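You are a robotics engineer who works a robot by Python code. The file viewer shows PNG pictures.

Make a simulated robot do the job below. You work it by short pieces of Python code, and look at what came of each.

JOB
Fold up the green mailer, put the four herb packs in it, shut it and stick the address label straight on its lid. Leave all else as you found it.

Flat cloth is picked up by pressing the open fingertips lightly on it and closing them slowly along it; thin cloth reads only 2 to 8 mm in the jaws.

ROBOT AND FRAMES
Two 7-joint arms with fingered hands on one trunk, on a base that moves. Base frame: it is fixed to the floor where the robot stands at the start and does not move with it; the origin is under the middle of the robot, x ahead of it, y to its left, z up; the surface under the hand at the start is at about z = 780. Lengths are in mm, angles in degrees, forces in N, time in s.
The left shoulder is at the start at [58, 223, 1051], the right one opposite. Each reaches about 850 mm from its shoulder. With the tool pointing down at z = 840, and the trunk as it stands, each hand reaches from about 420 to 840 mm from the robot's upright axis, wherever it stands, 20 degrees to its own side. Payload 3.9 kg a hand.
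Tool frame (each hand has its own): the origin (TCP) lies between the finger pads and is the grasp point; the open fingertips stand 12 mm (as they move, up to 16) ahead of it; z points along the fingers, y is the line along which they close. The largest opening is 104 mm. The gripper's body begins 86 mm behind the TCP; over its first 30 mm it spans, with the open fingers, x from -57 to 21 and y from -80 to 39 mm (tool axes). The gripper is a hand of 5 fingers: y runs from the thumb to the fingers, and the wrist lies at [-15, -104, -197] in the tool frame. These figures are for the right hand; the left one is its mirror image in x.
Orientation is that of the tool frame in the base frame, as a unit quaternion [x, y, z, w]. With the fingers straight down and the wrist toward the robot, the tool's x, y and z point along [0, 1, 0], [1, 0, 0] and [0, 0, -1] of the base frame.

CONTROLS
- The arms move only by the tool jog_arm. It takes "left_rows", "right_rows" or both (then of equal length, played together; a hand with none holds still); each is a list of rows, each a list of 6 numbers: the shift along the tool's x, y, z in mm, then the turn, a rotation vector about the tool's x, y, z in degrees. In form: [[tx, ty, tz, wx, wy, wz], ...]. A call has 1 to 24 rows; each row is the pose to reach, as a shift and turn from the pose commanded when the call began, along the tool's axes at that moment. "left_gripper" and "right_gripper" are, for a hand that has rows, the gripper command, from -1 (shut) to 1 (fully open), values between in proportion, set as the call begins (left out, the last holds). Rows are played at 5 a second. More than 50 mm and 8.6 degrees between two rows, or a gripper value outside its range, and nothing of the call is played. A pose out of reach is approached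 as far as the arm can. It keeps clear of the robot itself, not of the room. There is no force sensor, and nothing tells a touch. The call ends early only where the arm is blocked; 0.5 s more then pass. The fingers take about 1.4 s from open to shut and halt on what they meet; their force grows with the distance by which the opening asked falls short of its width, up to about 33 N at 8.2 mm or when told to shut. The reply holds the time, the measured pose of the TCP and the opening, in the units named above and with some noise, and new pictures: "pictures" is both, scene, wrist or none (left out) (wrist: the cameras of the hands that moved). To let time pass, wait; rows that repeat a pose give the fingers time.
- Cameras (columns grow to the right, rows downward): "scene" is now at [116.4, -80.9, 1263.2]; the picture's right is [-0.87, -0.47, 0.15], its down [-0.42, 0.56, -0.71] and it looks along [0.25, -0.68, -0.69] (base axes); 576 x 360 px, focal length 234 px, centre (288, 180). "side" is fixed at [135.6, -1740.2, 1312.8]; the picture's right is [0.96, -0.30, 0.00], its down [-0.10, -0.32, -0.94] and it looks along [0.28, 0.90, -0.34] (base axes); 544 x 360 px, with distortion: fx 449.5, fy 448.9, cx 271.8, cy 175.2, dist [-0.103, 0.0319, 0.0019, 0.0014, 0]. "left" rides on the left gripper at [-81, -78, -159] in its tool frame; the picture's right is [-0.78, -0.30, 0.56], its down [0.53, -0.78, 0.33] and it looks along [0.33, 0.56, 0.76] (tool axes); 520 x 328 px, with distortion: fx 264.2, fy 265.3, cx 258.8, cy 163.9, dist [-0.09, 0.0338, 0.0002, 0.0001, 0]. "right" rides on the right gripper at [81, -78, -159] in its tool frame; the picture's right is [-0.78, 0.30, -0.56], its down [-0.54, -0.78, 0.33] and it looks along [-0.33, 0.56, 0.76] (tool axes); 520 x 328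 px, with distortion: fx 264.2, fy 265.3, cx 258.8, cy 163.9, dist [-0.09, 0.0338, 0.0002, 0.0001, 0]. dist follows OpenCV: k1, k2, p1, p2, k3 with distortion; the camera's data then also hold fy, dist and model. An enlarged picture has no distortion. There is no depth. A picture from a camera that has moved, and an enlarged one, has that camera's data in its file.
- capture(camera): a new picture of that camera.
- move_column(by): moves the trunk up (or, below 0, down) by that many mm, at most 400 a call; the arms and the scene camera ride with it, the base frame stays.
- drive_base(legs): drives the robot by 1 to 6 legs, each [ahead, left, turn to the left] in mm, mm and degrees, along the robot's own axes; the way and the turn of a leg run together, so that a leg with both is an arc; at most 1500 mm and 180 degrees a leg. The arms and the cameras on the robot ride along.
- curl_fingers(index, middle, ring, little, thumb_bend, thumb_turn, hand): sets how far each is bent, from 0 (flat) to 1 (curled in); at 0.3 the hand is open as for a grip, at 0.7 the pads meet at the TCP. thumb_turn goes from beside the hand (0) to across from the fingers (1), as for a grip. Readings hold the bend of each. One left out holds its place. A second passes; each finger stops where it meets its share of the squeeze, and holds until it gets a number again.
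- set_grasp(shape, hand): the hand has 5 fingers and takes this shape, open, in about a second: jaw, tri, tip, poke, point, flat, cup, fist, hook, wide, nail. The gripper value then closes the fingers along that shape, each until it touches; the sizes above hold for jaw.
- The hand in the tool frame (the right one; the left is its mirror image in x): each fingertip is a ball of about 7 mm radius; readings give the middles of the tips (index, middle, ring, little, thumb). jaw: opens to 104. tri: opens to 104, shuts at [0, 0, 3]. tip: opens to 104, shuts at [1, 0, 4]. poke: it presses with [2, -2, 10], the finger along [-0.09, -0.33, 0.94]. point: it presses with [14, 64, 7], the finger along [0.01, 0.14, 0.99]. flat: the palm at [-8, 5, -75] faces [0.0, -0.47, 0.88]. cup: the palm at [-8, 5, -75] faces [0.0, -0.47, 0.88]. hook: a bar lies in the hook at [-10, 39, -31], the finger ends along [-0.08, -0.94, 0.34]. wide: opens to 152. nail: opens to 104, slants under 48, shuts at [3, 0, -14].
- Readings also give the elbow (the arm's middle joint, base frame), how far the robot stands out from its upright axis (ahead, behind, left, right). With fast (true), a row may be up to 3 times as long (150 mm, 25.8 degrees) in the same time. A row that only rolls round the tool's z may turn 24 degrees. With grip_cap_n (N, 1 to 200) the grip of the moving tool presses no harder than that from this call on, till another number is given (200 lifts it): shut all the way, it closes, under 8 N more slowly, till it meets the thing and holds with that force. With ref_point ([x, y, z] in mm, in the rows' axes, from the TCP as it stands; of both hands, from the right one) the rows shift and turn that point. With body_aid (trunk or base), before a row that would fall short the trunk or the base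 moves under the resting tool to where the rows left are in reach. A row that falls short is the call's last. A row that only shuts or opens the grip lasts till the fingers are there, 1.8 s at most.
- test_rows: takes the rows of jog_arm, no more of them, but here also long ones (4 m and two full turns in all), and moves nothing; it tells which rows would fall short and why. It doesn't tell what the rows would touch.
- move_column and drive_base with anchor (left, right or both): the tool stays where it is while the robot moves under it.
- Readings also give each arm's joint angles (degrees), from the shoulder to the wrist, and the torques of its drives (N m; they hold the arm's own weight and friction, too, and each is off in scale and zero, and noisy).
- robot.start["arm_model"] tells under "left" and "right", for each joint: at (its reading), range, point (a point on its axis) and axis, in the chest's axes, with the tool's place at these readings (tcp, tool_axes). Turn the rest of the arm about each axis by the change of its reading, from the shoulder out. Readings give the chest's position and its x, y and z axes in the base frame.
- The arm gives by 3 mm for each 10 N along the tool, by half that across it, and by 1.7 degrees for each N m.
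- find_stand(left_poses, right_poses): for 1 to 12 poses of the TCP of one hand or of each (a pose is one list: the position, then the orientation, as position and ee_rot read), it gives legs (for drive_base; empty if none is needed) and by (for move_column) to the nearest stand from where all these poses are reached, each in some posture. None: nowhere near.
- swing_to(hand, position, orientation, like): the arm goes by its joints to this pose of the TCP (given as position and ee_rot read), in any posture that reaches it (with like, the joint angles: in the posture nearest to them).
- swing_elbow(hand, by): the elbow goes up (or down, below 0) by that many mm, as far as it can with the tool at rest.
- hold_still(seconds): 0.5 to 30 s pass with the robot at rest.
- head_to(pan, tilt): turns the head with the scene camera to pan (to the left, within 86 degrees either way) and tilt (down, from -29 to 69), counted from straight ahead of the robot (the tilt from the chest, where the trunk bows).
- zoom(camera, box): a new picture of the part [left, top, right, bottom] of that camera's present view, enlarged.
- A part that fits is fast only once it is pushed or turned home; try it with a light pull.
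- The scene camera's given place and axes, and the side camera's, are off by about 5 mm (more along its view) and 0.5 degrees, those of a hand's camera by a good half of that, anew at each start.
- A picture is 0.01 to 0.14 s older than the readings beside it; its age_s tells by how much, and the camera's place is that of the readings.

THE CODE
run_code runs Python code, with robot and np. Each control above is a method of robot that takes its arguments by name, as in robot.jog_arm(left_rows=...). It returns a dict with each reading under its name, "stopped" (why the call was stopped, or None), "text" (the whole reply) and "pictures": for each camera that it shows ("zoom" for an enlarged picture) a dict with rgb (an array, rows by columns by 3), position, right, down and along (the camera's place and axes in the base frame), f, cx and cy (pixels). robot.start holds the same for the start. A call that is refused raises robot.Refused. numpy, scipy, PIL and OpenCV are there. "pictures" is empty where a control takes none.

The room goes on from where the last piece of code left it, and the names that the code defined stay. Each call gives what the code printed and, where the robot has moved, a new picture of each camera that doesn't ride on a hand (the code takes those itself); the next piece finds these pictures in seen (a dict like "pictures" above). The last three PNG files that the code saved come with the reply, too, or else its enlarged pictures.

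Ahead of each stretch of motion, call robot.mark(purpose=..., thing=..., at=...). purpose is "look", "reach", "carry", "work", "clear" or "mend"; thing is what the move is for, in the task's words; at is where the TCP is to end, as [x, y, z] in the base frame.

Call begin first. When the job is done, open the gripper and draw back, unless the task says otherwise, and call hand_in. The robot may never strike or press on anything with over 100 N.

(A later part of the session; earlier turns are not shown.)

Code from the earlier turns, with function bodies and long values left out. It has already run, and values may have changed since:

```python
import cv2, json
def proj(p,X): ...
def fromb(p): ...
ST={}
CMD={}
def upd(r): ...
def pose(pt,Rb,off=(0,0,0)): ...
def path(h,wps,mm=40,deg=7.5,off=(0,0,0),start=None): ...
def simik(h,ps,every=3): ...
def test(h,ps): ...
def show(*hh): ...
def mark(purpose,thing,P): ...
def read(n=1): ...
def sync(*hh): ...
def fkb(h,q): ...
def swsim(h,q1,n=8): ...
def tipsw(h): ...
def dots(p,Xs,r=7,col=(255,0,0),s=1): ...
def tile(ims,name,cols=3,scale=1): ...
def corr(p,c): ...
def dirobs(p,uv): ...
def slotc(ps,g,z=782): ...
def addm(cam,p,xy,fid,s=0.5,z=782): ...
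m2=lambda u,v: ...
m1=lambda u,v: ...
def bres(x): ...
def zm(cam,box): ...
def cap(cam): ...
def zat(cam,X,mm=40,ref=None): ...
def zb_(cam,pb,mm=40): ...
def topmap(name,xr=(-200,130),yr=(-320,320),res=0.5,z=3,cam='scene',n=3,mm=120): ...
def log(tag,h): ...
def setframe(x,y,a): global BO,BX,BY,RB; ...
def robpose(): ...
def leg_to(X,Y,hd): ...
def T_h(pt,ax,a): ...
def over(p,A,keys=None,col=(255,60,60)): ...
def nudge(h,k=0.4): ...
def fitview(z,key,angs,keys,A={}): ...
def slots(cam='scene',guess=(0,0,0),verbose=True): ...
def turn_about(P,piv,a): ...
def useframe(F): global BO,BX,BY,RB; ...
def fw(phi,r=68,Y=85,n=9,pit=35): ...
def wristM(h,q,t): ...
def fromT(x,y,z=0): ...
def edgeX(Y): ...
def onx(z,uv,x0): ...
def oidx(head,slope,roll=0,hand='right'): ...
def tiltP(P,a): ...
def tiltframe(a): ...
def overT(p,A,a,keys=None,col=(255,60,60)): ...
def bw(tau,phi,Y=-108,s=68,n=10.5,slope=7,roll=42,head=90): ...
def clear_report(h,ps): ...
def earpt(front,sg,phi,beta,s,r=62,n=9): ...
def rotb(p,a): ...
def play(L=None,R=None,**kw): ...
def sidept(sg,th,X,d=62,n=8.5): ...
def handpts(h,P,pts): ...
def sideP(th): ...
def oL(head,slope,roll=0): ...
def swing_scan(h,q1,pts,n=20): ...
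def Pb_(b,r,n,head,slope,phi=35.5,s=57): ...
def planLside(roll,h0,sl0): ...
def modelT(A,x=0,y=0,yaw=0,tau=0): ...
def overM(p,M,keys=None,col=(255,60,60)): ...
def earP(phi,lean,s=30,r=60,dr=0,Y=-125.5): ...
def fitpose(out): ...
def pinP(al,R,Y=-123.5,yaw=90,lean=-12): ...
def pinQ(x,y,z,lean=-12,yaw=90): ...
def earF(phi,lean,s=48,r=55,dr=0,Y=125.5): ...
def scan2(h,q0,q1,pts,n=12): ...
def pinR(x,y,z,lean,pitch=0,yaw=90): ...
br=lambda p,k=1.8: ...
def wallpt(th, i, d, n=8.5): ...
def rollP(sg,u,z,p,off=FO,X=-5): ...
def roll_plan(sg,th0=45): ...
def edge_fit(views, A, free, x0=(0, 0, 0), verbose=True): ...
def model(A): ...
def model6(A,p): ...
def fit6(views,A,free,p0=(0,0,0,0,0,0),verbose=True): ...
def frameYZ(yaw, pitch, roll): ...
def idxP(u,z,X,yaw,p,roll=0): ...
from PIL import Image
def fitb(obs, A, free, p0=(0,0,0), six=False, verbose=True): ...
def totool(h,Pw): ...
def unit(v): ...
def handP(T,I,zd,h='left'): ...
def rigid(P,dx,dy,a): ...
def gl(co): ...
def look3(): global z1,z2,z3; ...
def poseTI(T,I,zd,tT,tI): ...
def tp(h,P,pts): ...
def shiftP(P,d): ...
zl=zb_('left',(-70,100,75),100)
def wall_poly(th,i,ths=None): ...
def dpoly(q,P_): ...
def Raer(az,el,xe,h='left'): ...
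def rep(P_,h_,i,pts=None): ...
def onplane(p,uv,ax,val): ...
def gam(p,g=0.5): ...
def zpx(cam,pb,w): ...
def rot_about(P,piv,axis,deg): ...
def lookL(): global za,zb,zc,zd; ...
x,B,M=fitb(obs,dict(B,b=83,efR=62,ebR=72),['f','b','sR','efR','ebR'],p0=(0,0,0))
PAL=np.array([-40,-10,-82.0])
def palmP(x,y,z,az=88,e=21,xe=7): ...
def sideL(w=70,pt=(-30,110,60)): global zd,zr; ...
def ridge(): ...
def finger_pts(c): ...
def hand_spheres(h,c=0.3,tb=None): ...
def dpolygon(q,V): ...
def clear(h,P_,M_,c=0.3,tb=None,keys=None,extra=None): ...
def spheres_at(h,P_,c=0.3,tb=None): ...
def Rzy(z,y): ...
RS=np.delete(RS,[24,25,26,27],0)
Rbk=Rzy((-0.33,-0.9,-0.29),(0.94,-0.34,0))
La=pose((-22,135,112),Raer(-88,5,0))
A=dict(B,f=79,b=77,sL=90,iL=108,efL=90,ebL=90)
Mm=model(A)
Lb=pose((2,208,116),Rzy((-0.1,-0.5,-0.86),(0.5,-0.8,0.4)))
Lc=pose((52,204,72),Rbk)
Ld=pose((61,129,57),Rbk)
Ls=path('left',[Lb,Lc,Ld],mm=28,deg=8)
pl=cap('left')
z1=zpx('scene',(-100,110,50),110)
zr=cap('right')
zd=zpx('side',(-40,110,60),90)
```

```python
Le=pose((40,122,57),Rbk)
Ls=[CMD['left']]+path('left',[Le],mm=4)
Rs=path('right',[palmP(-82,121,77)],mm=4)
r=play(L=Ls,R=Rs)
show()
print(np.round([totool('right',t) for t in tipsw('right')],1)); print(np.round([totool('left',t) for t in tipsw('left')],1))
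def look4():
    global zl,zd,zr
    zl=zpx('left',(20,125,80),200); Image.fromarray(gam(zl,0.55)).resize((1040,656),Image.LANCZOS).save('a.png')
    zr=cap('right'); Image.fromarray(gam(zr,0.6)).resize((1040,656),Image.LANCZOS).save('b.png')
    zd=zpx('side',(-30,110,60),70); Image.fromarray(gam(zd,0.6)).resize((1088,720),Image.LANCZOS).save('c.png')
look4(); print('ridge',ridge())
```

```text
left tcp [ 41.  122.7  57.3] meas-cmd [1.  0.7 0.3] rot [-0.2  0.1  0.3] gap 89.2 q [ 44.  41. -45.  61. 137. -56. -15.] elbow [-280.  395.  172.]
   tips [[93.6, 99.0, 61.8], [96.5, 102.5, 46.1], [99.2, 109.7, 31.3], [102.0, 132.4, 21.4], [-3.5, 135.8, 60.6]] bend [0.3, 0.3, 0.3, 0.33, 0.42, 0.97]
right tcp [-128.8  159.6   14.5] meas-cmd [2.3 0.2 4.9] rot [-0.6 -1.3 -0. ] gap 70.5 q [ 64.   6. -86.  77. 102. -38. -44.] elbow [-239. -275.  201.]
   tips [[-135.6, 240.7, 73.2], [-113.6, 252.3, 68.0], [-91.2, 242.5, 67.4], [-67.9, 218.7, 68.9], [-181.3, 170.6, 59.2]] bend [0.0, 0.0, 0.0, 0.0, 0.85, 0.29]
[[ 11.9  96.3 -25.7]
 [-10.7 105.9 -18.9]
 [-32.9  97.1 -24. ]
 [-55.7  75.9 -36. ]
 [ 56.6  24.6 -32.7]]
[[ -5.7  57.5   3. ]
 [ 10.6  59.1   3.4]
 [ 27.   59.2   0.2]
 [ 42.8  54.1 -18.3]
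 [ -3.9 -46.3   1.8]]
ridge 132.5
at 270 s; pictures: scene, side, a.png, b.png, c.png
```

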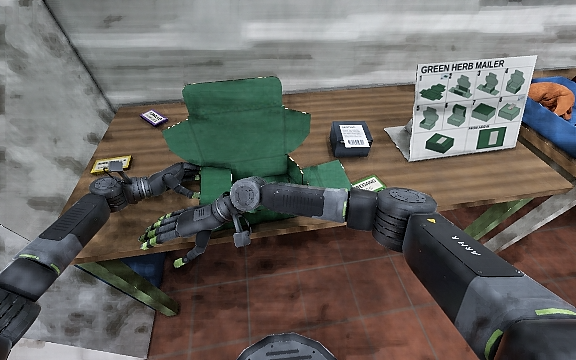

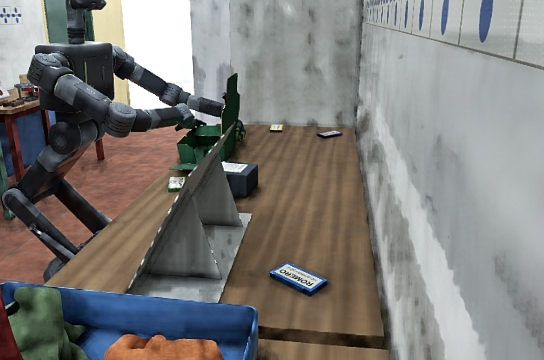

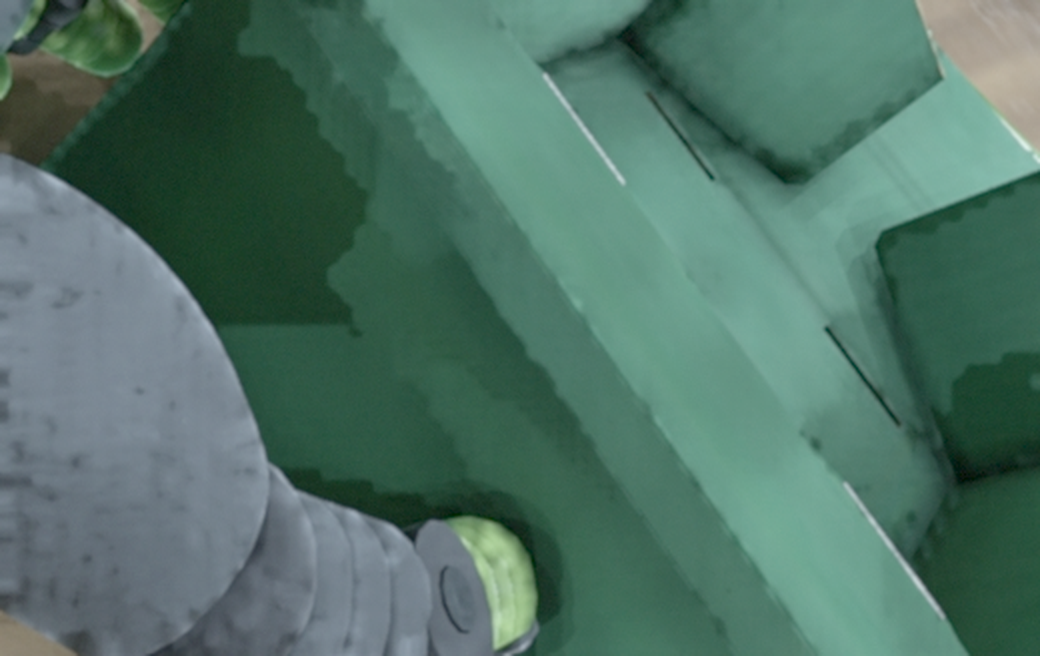

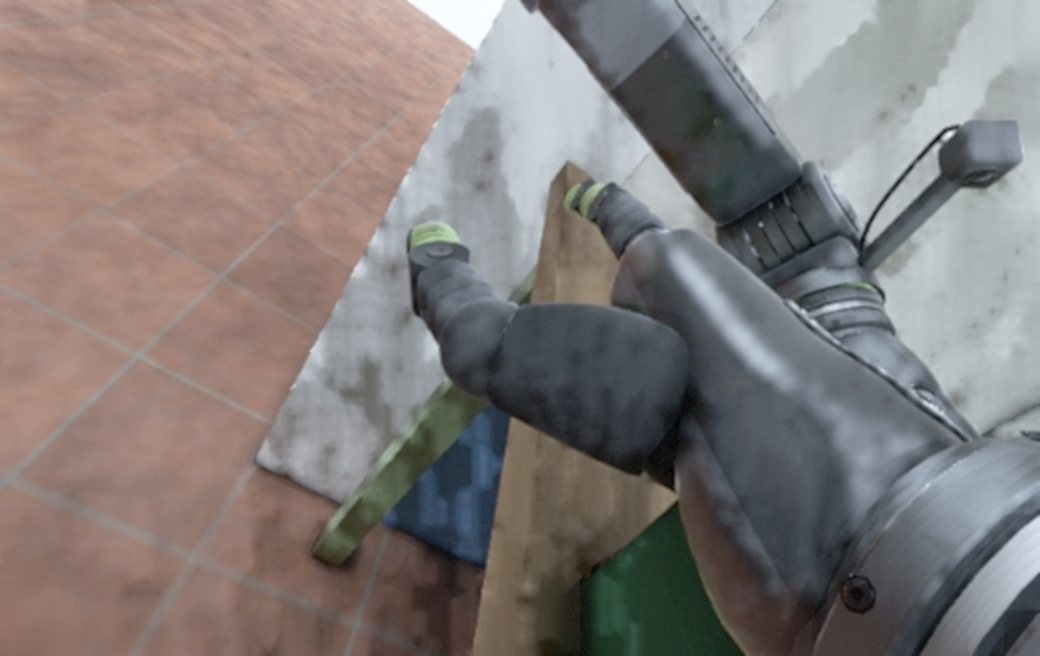

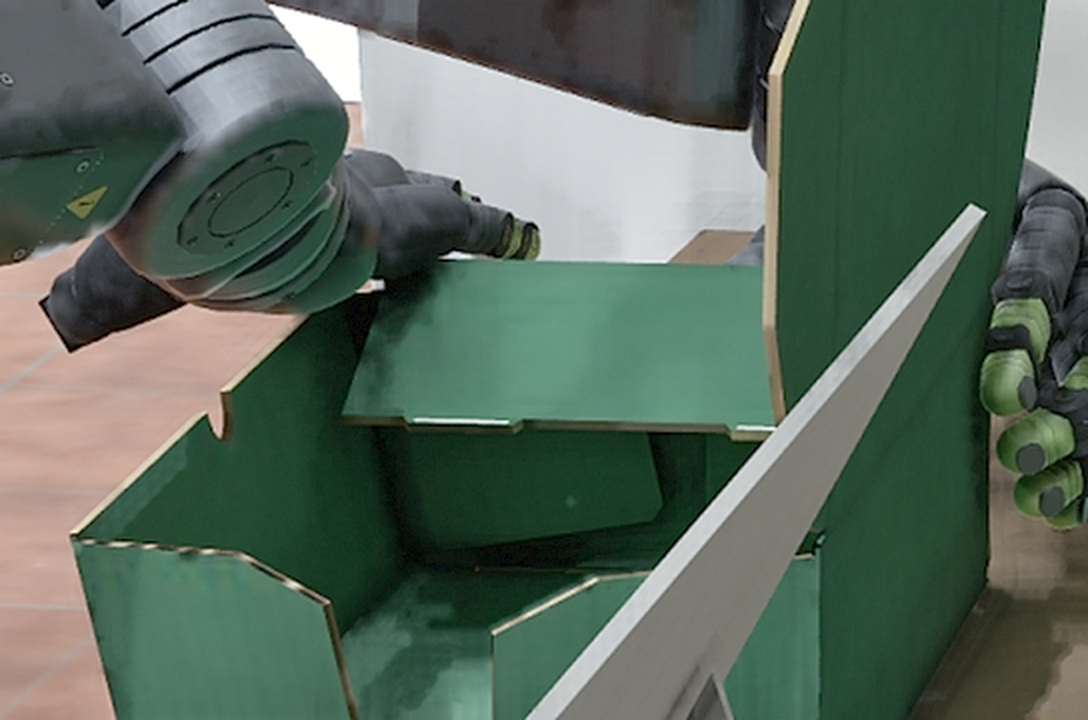

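```python
z3=zb_('scene',(60,0,150),300)
Image.fromarray(gam(z3,0.7)).resize((1152,720),Image.LANCZOS).save('a.png')
zl=zpx('left',(80,122,82),110); Image.fromarray(gam(zl,0.55)).resize((1040,656),Image.LANCZOS).save('b.png')
zl2=cap('left'); Image.fromarray(gam(zl2,0.55)).resize((1040,656),Image.LANCZOS).save('c.png')
```

```text
at 270 s; pictures: a.png, b.png, c.png
```

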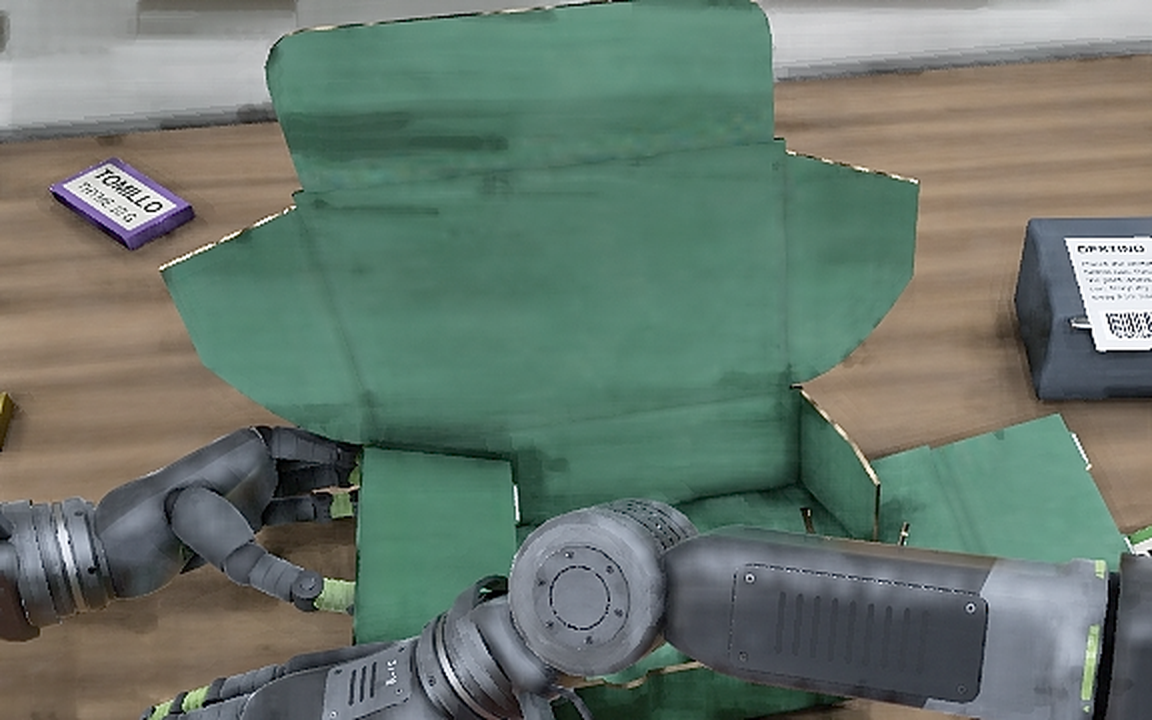

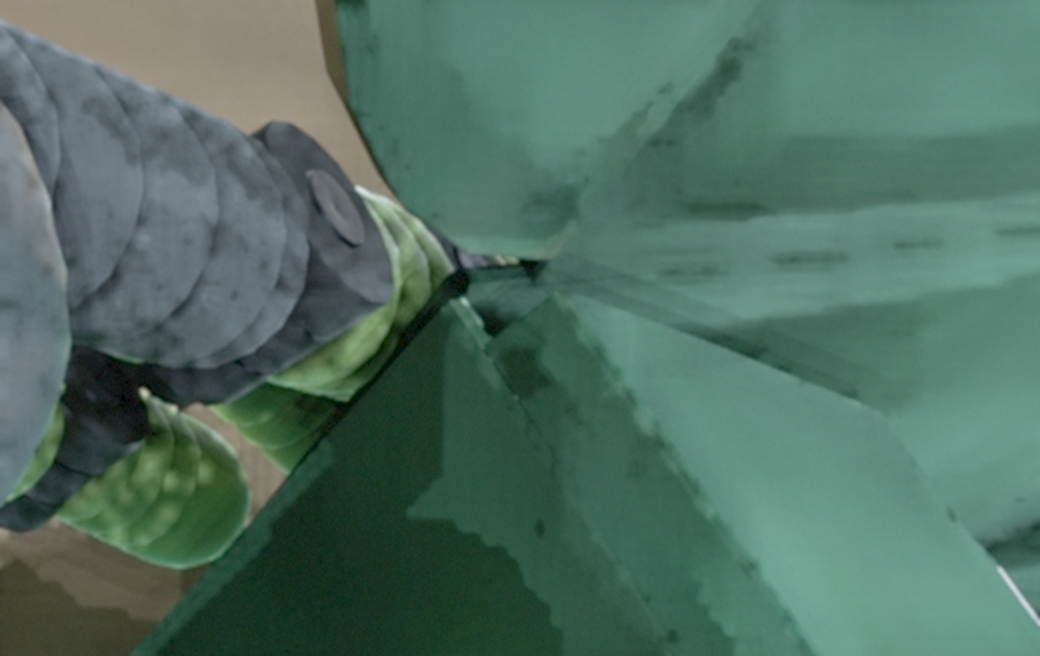

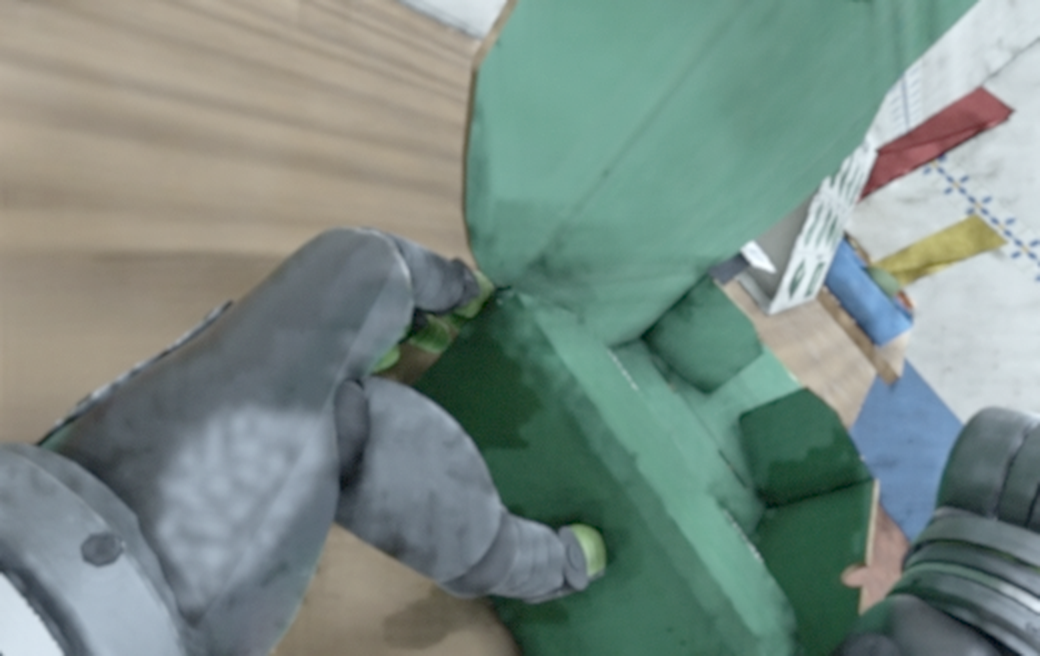

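```python
obs=[(z3,'dL',5,(161,269)),(z3,'dR',5,(918,182)),(z3,'l',1,(784,139)),(z3,'l',2,(295,192)),(z3,'b',1,(801,387)),(z3,'slot',6,(805,508)),(z3,'iR',2,(1060,414)),(z3,'iL',2,(511,461)),(z3,'iL',1,(364,449)),
     (zl2,'f',1,(873,481)),(zl2,'efR',3,(743,416)),(zl2,'ebR',3,(762,350)),(zl2,'sL',2,(497,293))]
x,B,M=fitb(obs,dict(B,b=88,f=79,iL=100,sL=90),['f','b','sR','efR','ebR','iL'],p0=(-8,-4,-4))
```

```text
pose [ 2.2 -0.5  0.6] {'f': np.float64(85.3), 'b': np.float64(86.2), 'sR': np.float64(13.0), 'efR': np.float64(123.7), 'ebR': np.float64(66.0), 'iL': np.float64(107.0)}
res [[-0.6, -1.7], [-0.7, -0.0], [-1.1, 1.7], [-0.3, 0.6], [-0.1, 0.8], [-1.3, 1.2], [-0.3, 0.0], [1.2, 0.1], [2.7, -0.5], [-0.5, -8.5], [26.3, -0.3], [2.6, -0.3], [-0.7, 0.1]]
at 270 s; pictures: none, as the robot has not moved
```

```python
obs=[(z3,'dL',5,(161,269)),(z3,'dR',5,(918,182)),(z3,'l',1,(784,139)),(z3,'l',2,(295,192)),(z3,'b',1,(801,387)),(z3,'slot',6,(805,508)),(z3,'iR',2,(1060,414)),(z3,'iL',2,(511,461)),(z3,'iL',1,(364,449)),
     (zd,'f',1,(75,536)),(zd,'efR',3,(328,602)),(zd,'ebR',3,(495,632)),(zd,'iL',11,(343,417)),(zl2,'sL',2,(497,293))]
x,B,M=fitb(obs,dict(B,b=88,f=79,iL=100,sL=90,efR=63,ebR=66),['f','b','sR','efR','ebR','iL'],p0=(-8,-4,-4))
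def ovl(p,M_,s=2,g=0.7,keys=None):
    im=np.ascontiguousarray(cv2.resize(gam(p,g),None,fx=s,fy=s,interpolation=cv2.INTER_CUBIC))
    for k,V in M_.items():
        if k=='slot' or (keys and k not in keys): continue
        q=np.array([np.array(proj(p,fromb(v))).ravel()[:2] for v in V]); cv2.polylines(im,[np.round((q+0.25)*s).astype(np.int32)],True,(255,60,60),1,cv2.LINE_AA)
    return im
Image.fromarray(ovl(z3,M)).save('a.png'); Image.fromarray(ovl(zd,M)).save('b.png'); Image.fromarray(ovl(zl2,M)).save('c.png')
```

```text
pose [ 3.3 -1.3  0.9] {'f': np.float64(80.9), 'b': np.float64(86.5), 'sR': np.float64(12.1), 'efR': np.float64(64.2), 'ebR': np.float64(64.4), 'iL': np.float64(107.5)}
res [[-0.3, -1.1], [-0.5, -0.6], [-0.8, 1.4], [0.0, 1.0], [0.1, -0.1], [-1.1, -0.0], [-0.6, 0.0], [1.6, -0.1], [3.2, -0.8], [-0.4, -2.3], [0.1, 0.1], [0.2, -0.1], [-1.9, 0.3], [-0.6, -0.2]]
at 270 s; pictures: a.png, b.png, c.png
```

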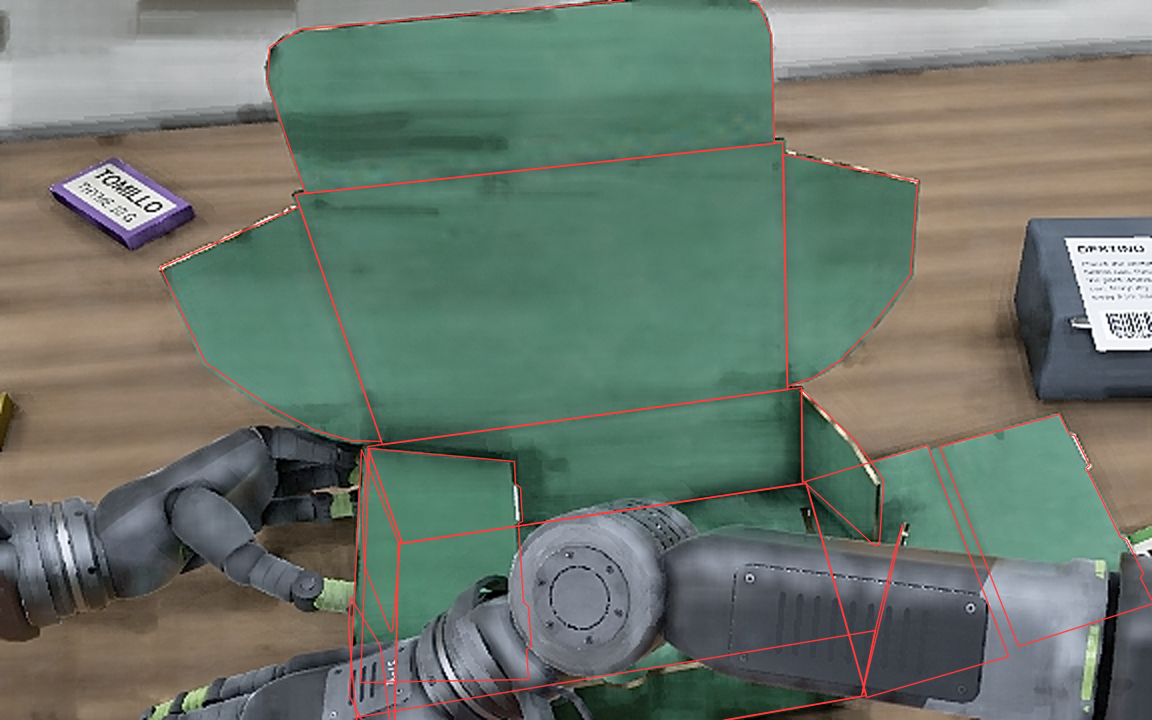

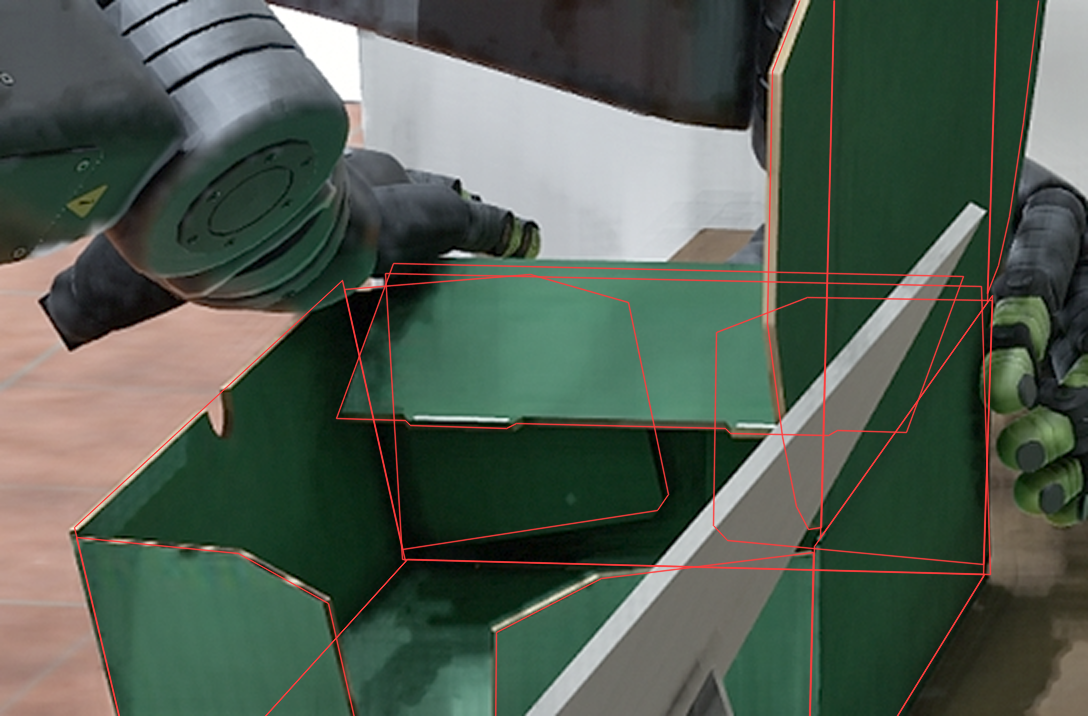

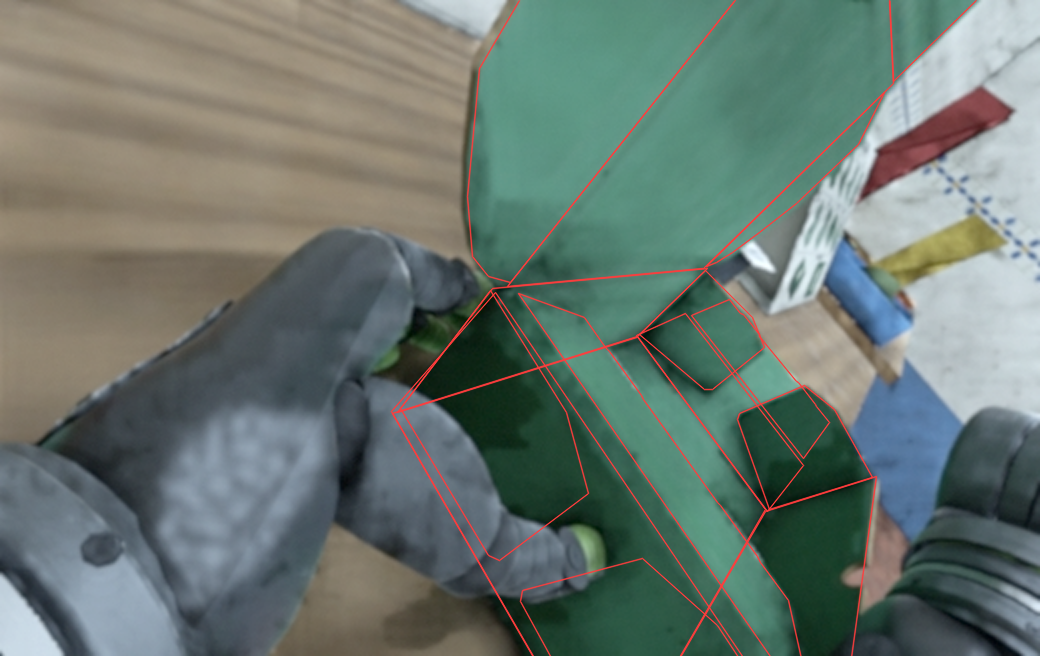

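```python
setframe(3.0,-1.0,0.8)
print(tp('right',CMD['right'],[PAL]))
Rs=path('right',[shiftP(CMD['right'],(9,0,2))],mm=5)
mark('work','mailer: push the front wall upright with the right thumb',Rs[-1])
r=play(R=Rs,grip_cap_n=14)
upd(robot.curl_fingers(thumb_turn=1.0,thumb_bend=0.85,hand='right'))
show()
print(np.round([totool('right',t) for t in tipsw('right')],1))
look4(); print('ridge',ridge())
```

```text
[[-83.0, 123.0, 77.0]]
left tcp [ 40.2 122.1  57.6] meas-cmd [ 1.5 -0.4  0.6] rot [-0.4 -0.1  0.3] gap 89.4 q [ 44.  41. -45.  60. 137. -56. -15.] elbow [-277.  400.  172.]
   tips [[92.4, 97.7, 62.3], [95.5, 101.1, 46.6], [98.3, 108.2, 31.8], [102.0, 130.1, 22.3], [-4.1, 135.7, 60.7]] bend [0.3, 0.3, 0.3, 0.32, 0.42, 0.97]
right tcp [-122.3  163.1   16.5] meas-cmd [0.5 0.9 4.9] rot [-0.5 -1.5 -0.2] gap 70.0 q [ 65.   5. -86.  75. 104. -38. -46.] elbow [-242. -265.  201.]
   tips [[-128.1, 244.2, 75.4], [-105.8, 255.4, 70.3], [-83.6, 245.2, 69.9], [-60.8, 221.0, 71.4], [-174.3, 175.5, 56.6]] bend [0.0, 0.0, 0.0, 0.0, 0.85, 0.31]
[[ 11.9  96.3 -25.7]
 [-10.7 105.9 -18.9]
 [-32.9  97.1 -24. ]
 [-55.7  75.9 -36. ]
 [ 55.6  23.6 -28.5]]
ridge 119.5
at 272 s; pictures: scene, side, a.png, b.png, c.png
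```

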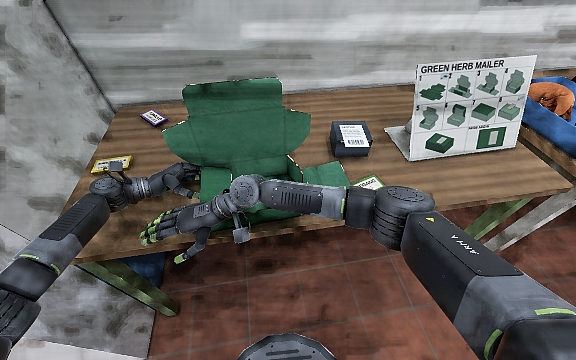

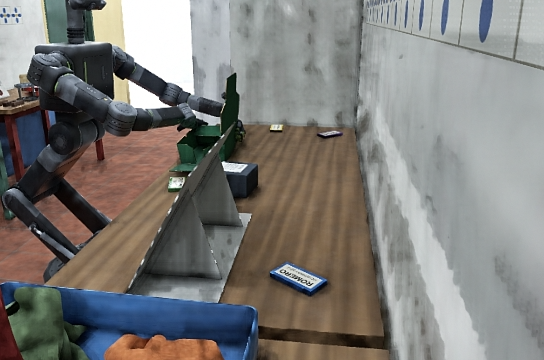

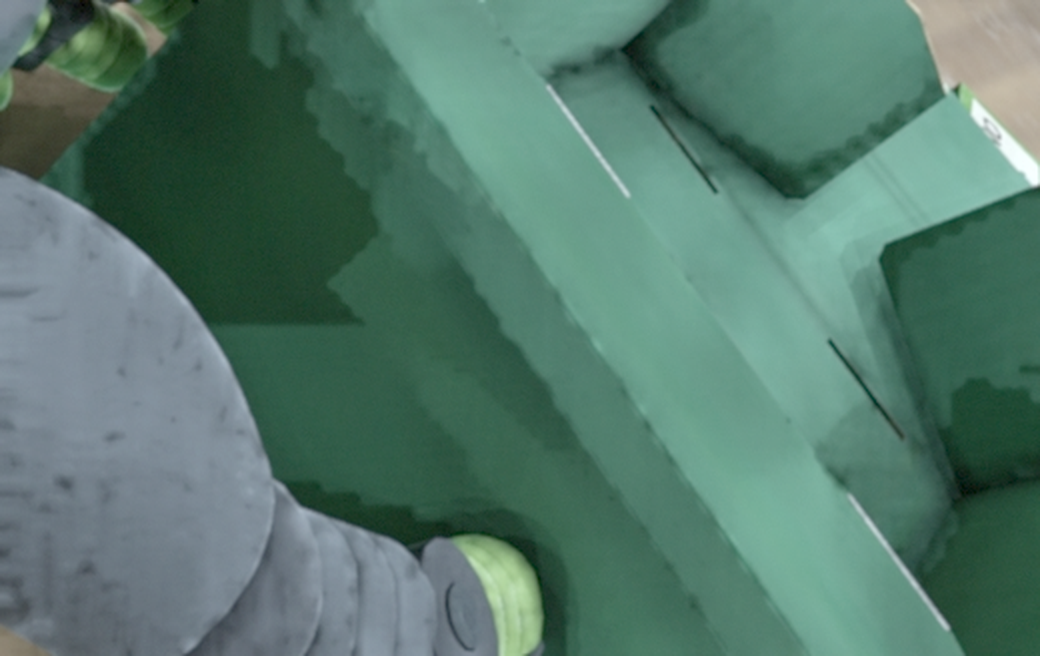

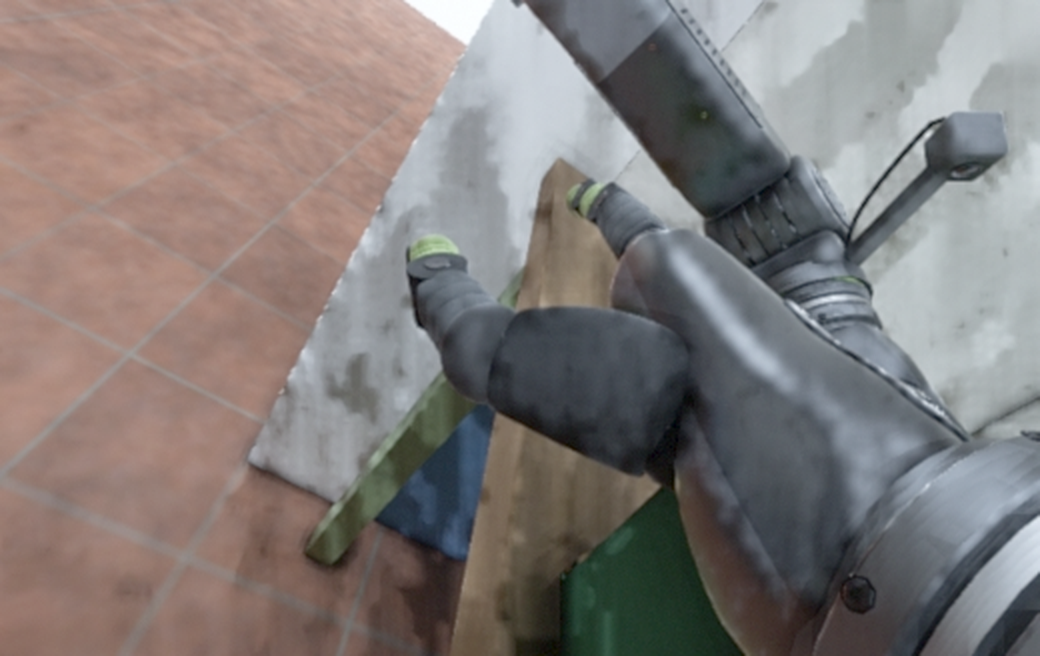

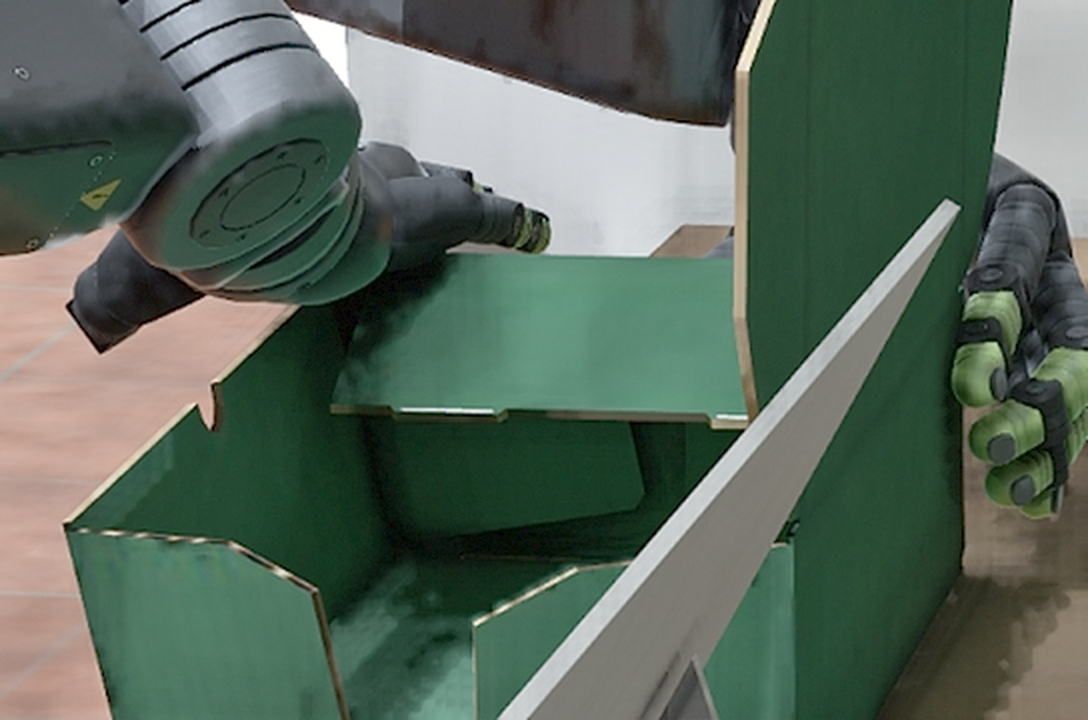

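```python
r=play(R=[shiftP(CMD['right'],(2,0,1))],grip_cap_n=200)
print(ST['right_bend'])
upd(robot.curl_fingers(thumb_turn=1.0,hand='right'))
show()
print(np.round([totool('right',t) for t in tipsw('right')],1))
look4()
```

```text
[0.0, 0.0, 0.0, 0.0, 0.84, 0.33]
left tcp [ 40.2 122.1  57.5] meas-cmd [ 1.5 -0.4  0.5] rot [-0.4 -0.1  0.3] gap 89.4 q [ 44.  41. -45.  60. 137. -56. -15.] elbow [-277.  400.  172.]
   tips [[92.4, 97.7, 62.2], [95.5, 101.1, 46.5], [98.3, 108.2, 31.7], [102.9, 130.7, 21.2], [-4.1, 135.7, 60.6]] bend [0.3, 0.3, 0.3, 0.32, 0.42, 0.97]
right tcp [-120.2  164.2   15.4] meas-cmd [0.6 2.  2.8] rot [-0.4 -1.4 -0.3] gap 69.9 q [ 65.   5. -86.  75. 104. -38. -46.] elbow [-242. -265.  201.]
   tips [[-125.7, 245.2, 74.4], [-103.4, 256.4, 69.3], [-81.2, 246.2, 68.8], [-58.4, 221.9, 70.2], [-169.3, 175.1, 54.3]] bend [0.0, 0.0, 0.0, 0.0, 0.85, 0.29]
[[ 11.9  96.3 -25.7]
 [-10.7 105.9 -18.9]
 [-32.9  97.1 -24. ]
 [-55.7  75.9 -36. ]
 [ 52.8  21.8 -28. ]]
at 274 s; pictures: scene, side, a.png, b.png, c.png
```

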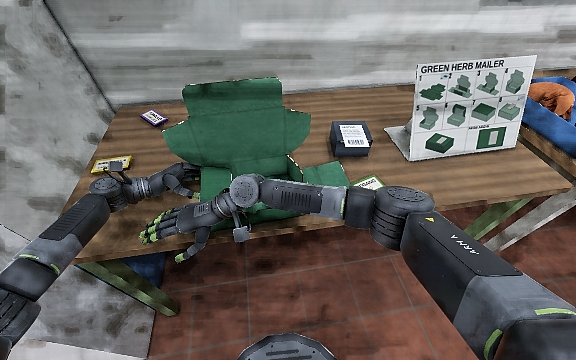

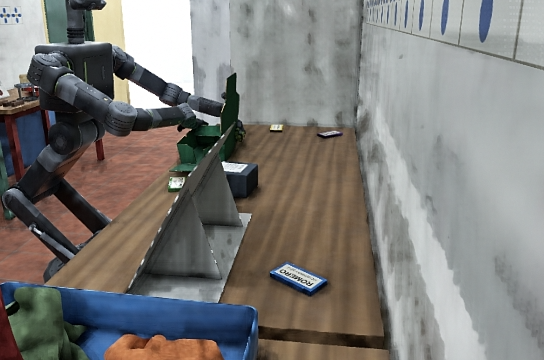

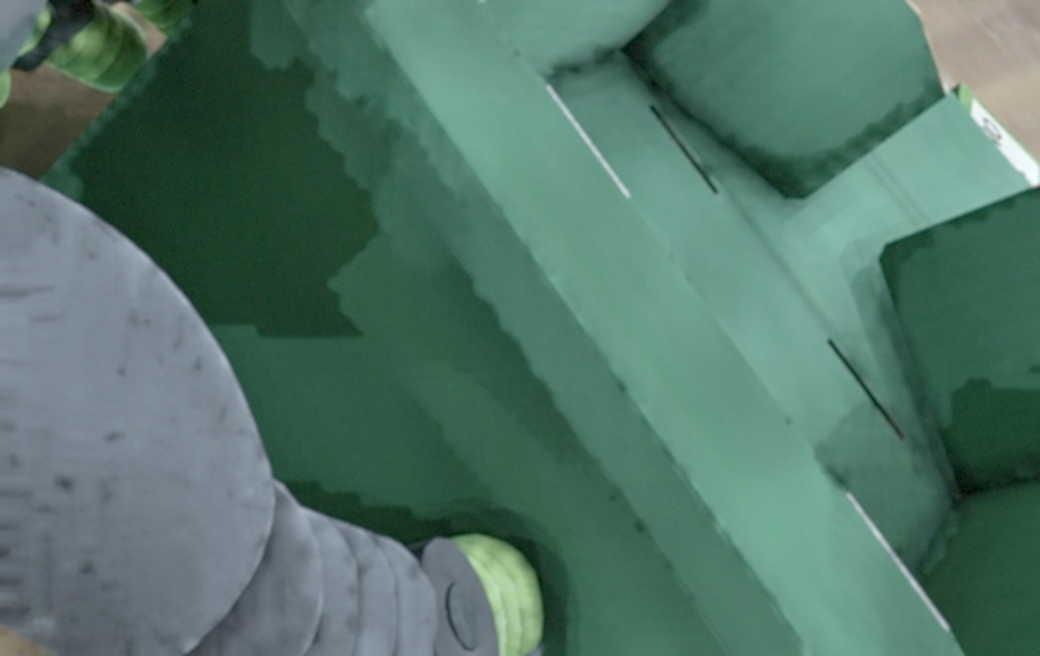

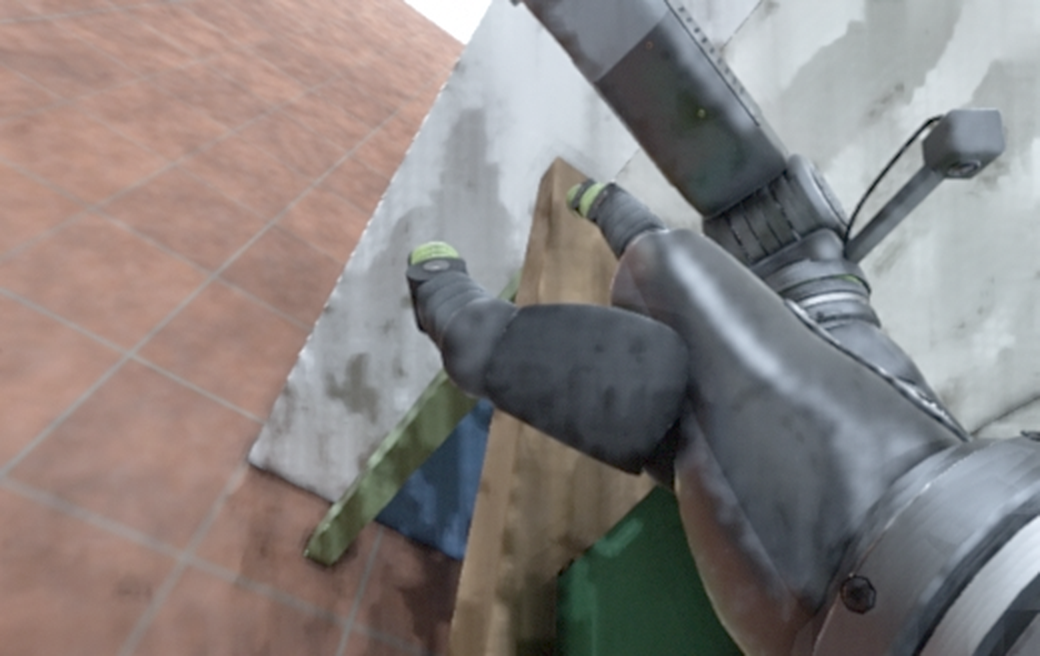

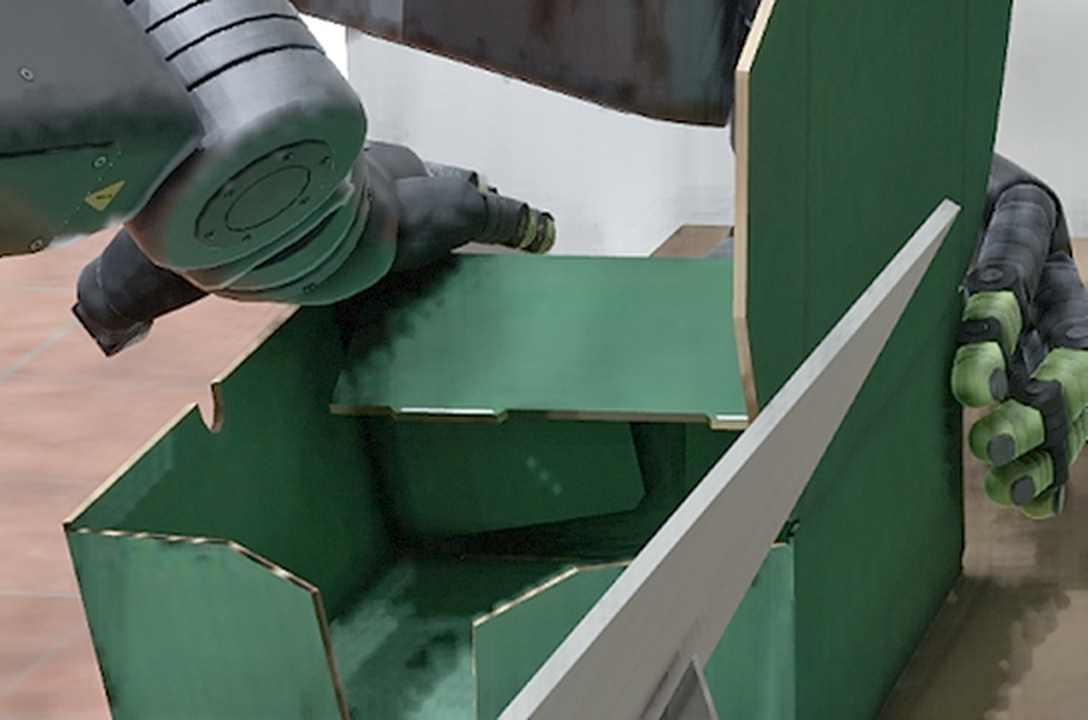

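```python
r=robot.curl_fingers(thumb_turn=1.0,thumb_bend=0.68,hand='right'); upd(r)
print(r['text'][:200], r.get('stopped'))
show()
print(np.round([totool('right',t) for t in tipsw('right')],1))
print([ (k,v) for k,v in r.items() if k not in ('text','pictures') and not k.startswith('left') and not k.startswith('right')])
```

```text
time_s: 274.7
left_position: [490.8, 72.7, 838.3]
left_ee_rot: [0.736, 0.317, -0.549, 0.238]
left_finger_gap: 89.4
left_shape: fingers
left_bend: [0.3, 0.3, 0.3, 0.32, 0.42, 0.97]
left_fingertips: [[- None
left tcp [ 40.1 122.   57.5] meas-cmd [ 1.4 -0.4  0.5] rot [-0.4 -0.1  0.3] gap 89.4 q [ 44.  41. -45.  60. 137. -56. -15.] elbow [-277.  400.  172.]
   tips [[92.4, 97.6, 62.2], [95.4, 101.0, 46.5], [98.2, 108.2, 31.7], [102.8, 130.6, 21.2], [-4.2, 135.7, 60.6]] bend [0.3, 0.3, 0.3, 0.32, 0.42, 0.97]
right tcp [-120.2  164.2   15.4] meas-cmd [0.6 2.  2.8] rot [-0.4 -1.4 -0.3] gap 101.7 q [ 65.   5. -86.  75. 104. -38. -46.] elbow [-242. -265.  201.]
   tips [[-125.7, 245.2, 74.4], [-103.4, 256.4, 69.3], [-81.2, 246.2, 68.8], [-58.4, 221.9, 70.2], [-183.0, 150.9, 33.8]] bend [0.0, 0.0, 0.0, 0.0, 0.77, 0.31]
[[ 11.9  96.3 -25.7]
 [-10.7 105.9 -18.9]
 [-32.9  97.1 -24. ]
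 [-55.7  75.9 -36. ]
 [ 64.2  -8.6 -16.3]]
[('stopped', None), ('time_s', 274.7), ('trunk travel left (down, up)', [-258.0, 134.0]), ('robot x, y, heading', [-84.7, 181.6, -29.3]), ('stands out', [638.0, 390.0, 505.0, 295.0]), ('chest position', [-91.4, 187.2, 1142.7]), ('chest axes', [[0.8696, -0.4894, -0.066], [0.4903, 0.8715, -0.0017], [0.0584, -0.0309, 0.9978]]), ('head pan, tilt', [-4.9, 44.9])]
at 275 s; pictures: scene, side
```

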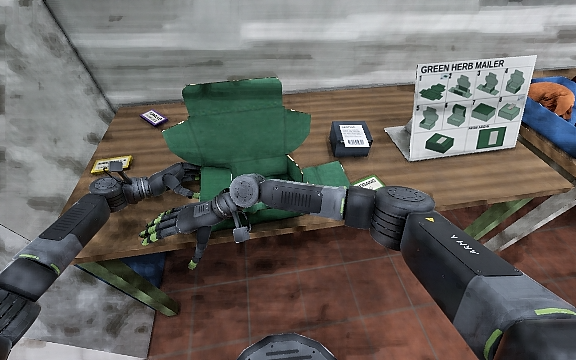

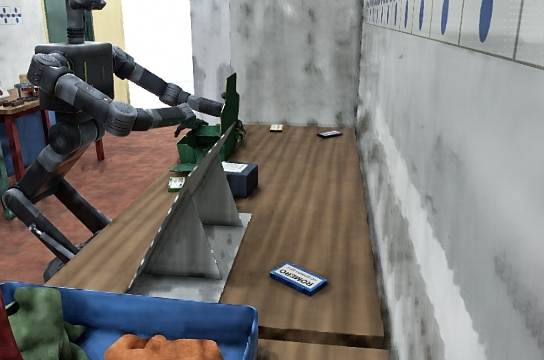

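```python
import inspect
show()
```

```text
left tcp [ 40.1 122.   57.5] meas-cmd [ 1.4 -0.4  0.5] rot [-0.4 -0.1  0.3] gap 89.4 q [ 44.  41. -45.  60. 137. -56. -15.] elbow [-277.  400.  172.]
   tips [[92.4, 97.6, 62.2], [95.4, 101.0, 46.5], [98.2, 108.2, 31.7], [102.8, 130.6, 21.2], [-4.2, 135.7, 60.6]] bend [0.3, 0.3, 0.3, 0.32, 0.42, 0.97]
right tcp [-120.2  164.2   15.4] meas-cmd [0.6 2.  2.8] rot [-0.4 -1.4 -0.3] gap 101.7 q [ 65.   5. -86.  75. 104. -38. -46.] elbow [-242. -265.  201.]
   tips [[-125.7, 245.2, 74.4], [-103.4, 256.4, 69.3], [-81.2, 246.2, 68.8], [-58.4, 221.9, 70.2], [-183.0, 150.9, 33.8]] bend [0.0, 0.0, 0.0, 0.0, 0.77, 0.31]
at 275 s; pictures: none, as the robot has not moved
```

```python
ps_=cap('scene'); Image.fromarray(gam(ps_,0.7)).resize((1152,720),Image.LANCZOS).save('a.png')
pr_=cap('right'); Image.fromarray(gam(pr_,0.6)).resize((1040,656),Image.LANCZOS).save('b.png')
zd=zpx('side',(-30,60,60),130); Image.fromarray(gam(zd,0.6)).resize((1088,720),Image.LANCZOS).save('c.png')
print(B)
```

```text
{'f': np.float64(80.86859337019628), 'b': np.float64(86.52079277387092), 'l': 0, 't': 0, 'efL': 85, 'efR': np.float64(64.24263431198946), 'ebL': 88, 'ebR': np.float64(64.42454132449778), 'dL': 0, 'dR': 0, 'sL': 90, 'sR': np.float64(12.093345192983577), 'iL': np.float64(107.52136837165189), 'iR': 0}
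at 275 s; pictures: a.png, b.png, c.png
```

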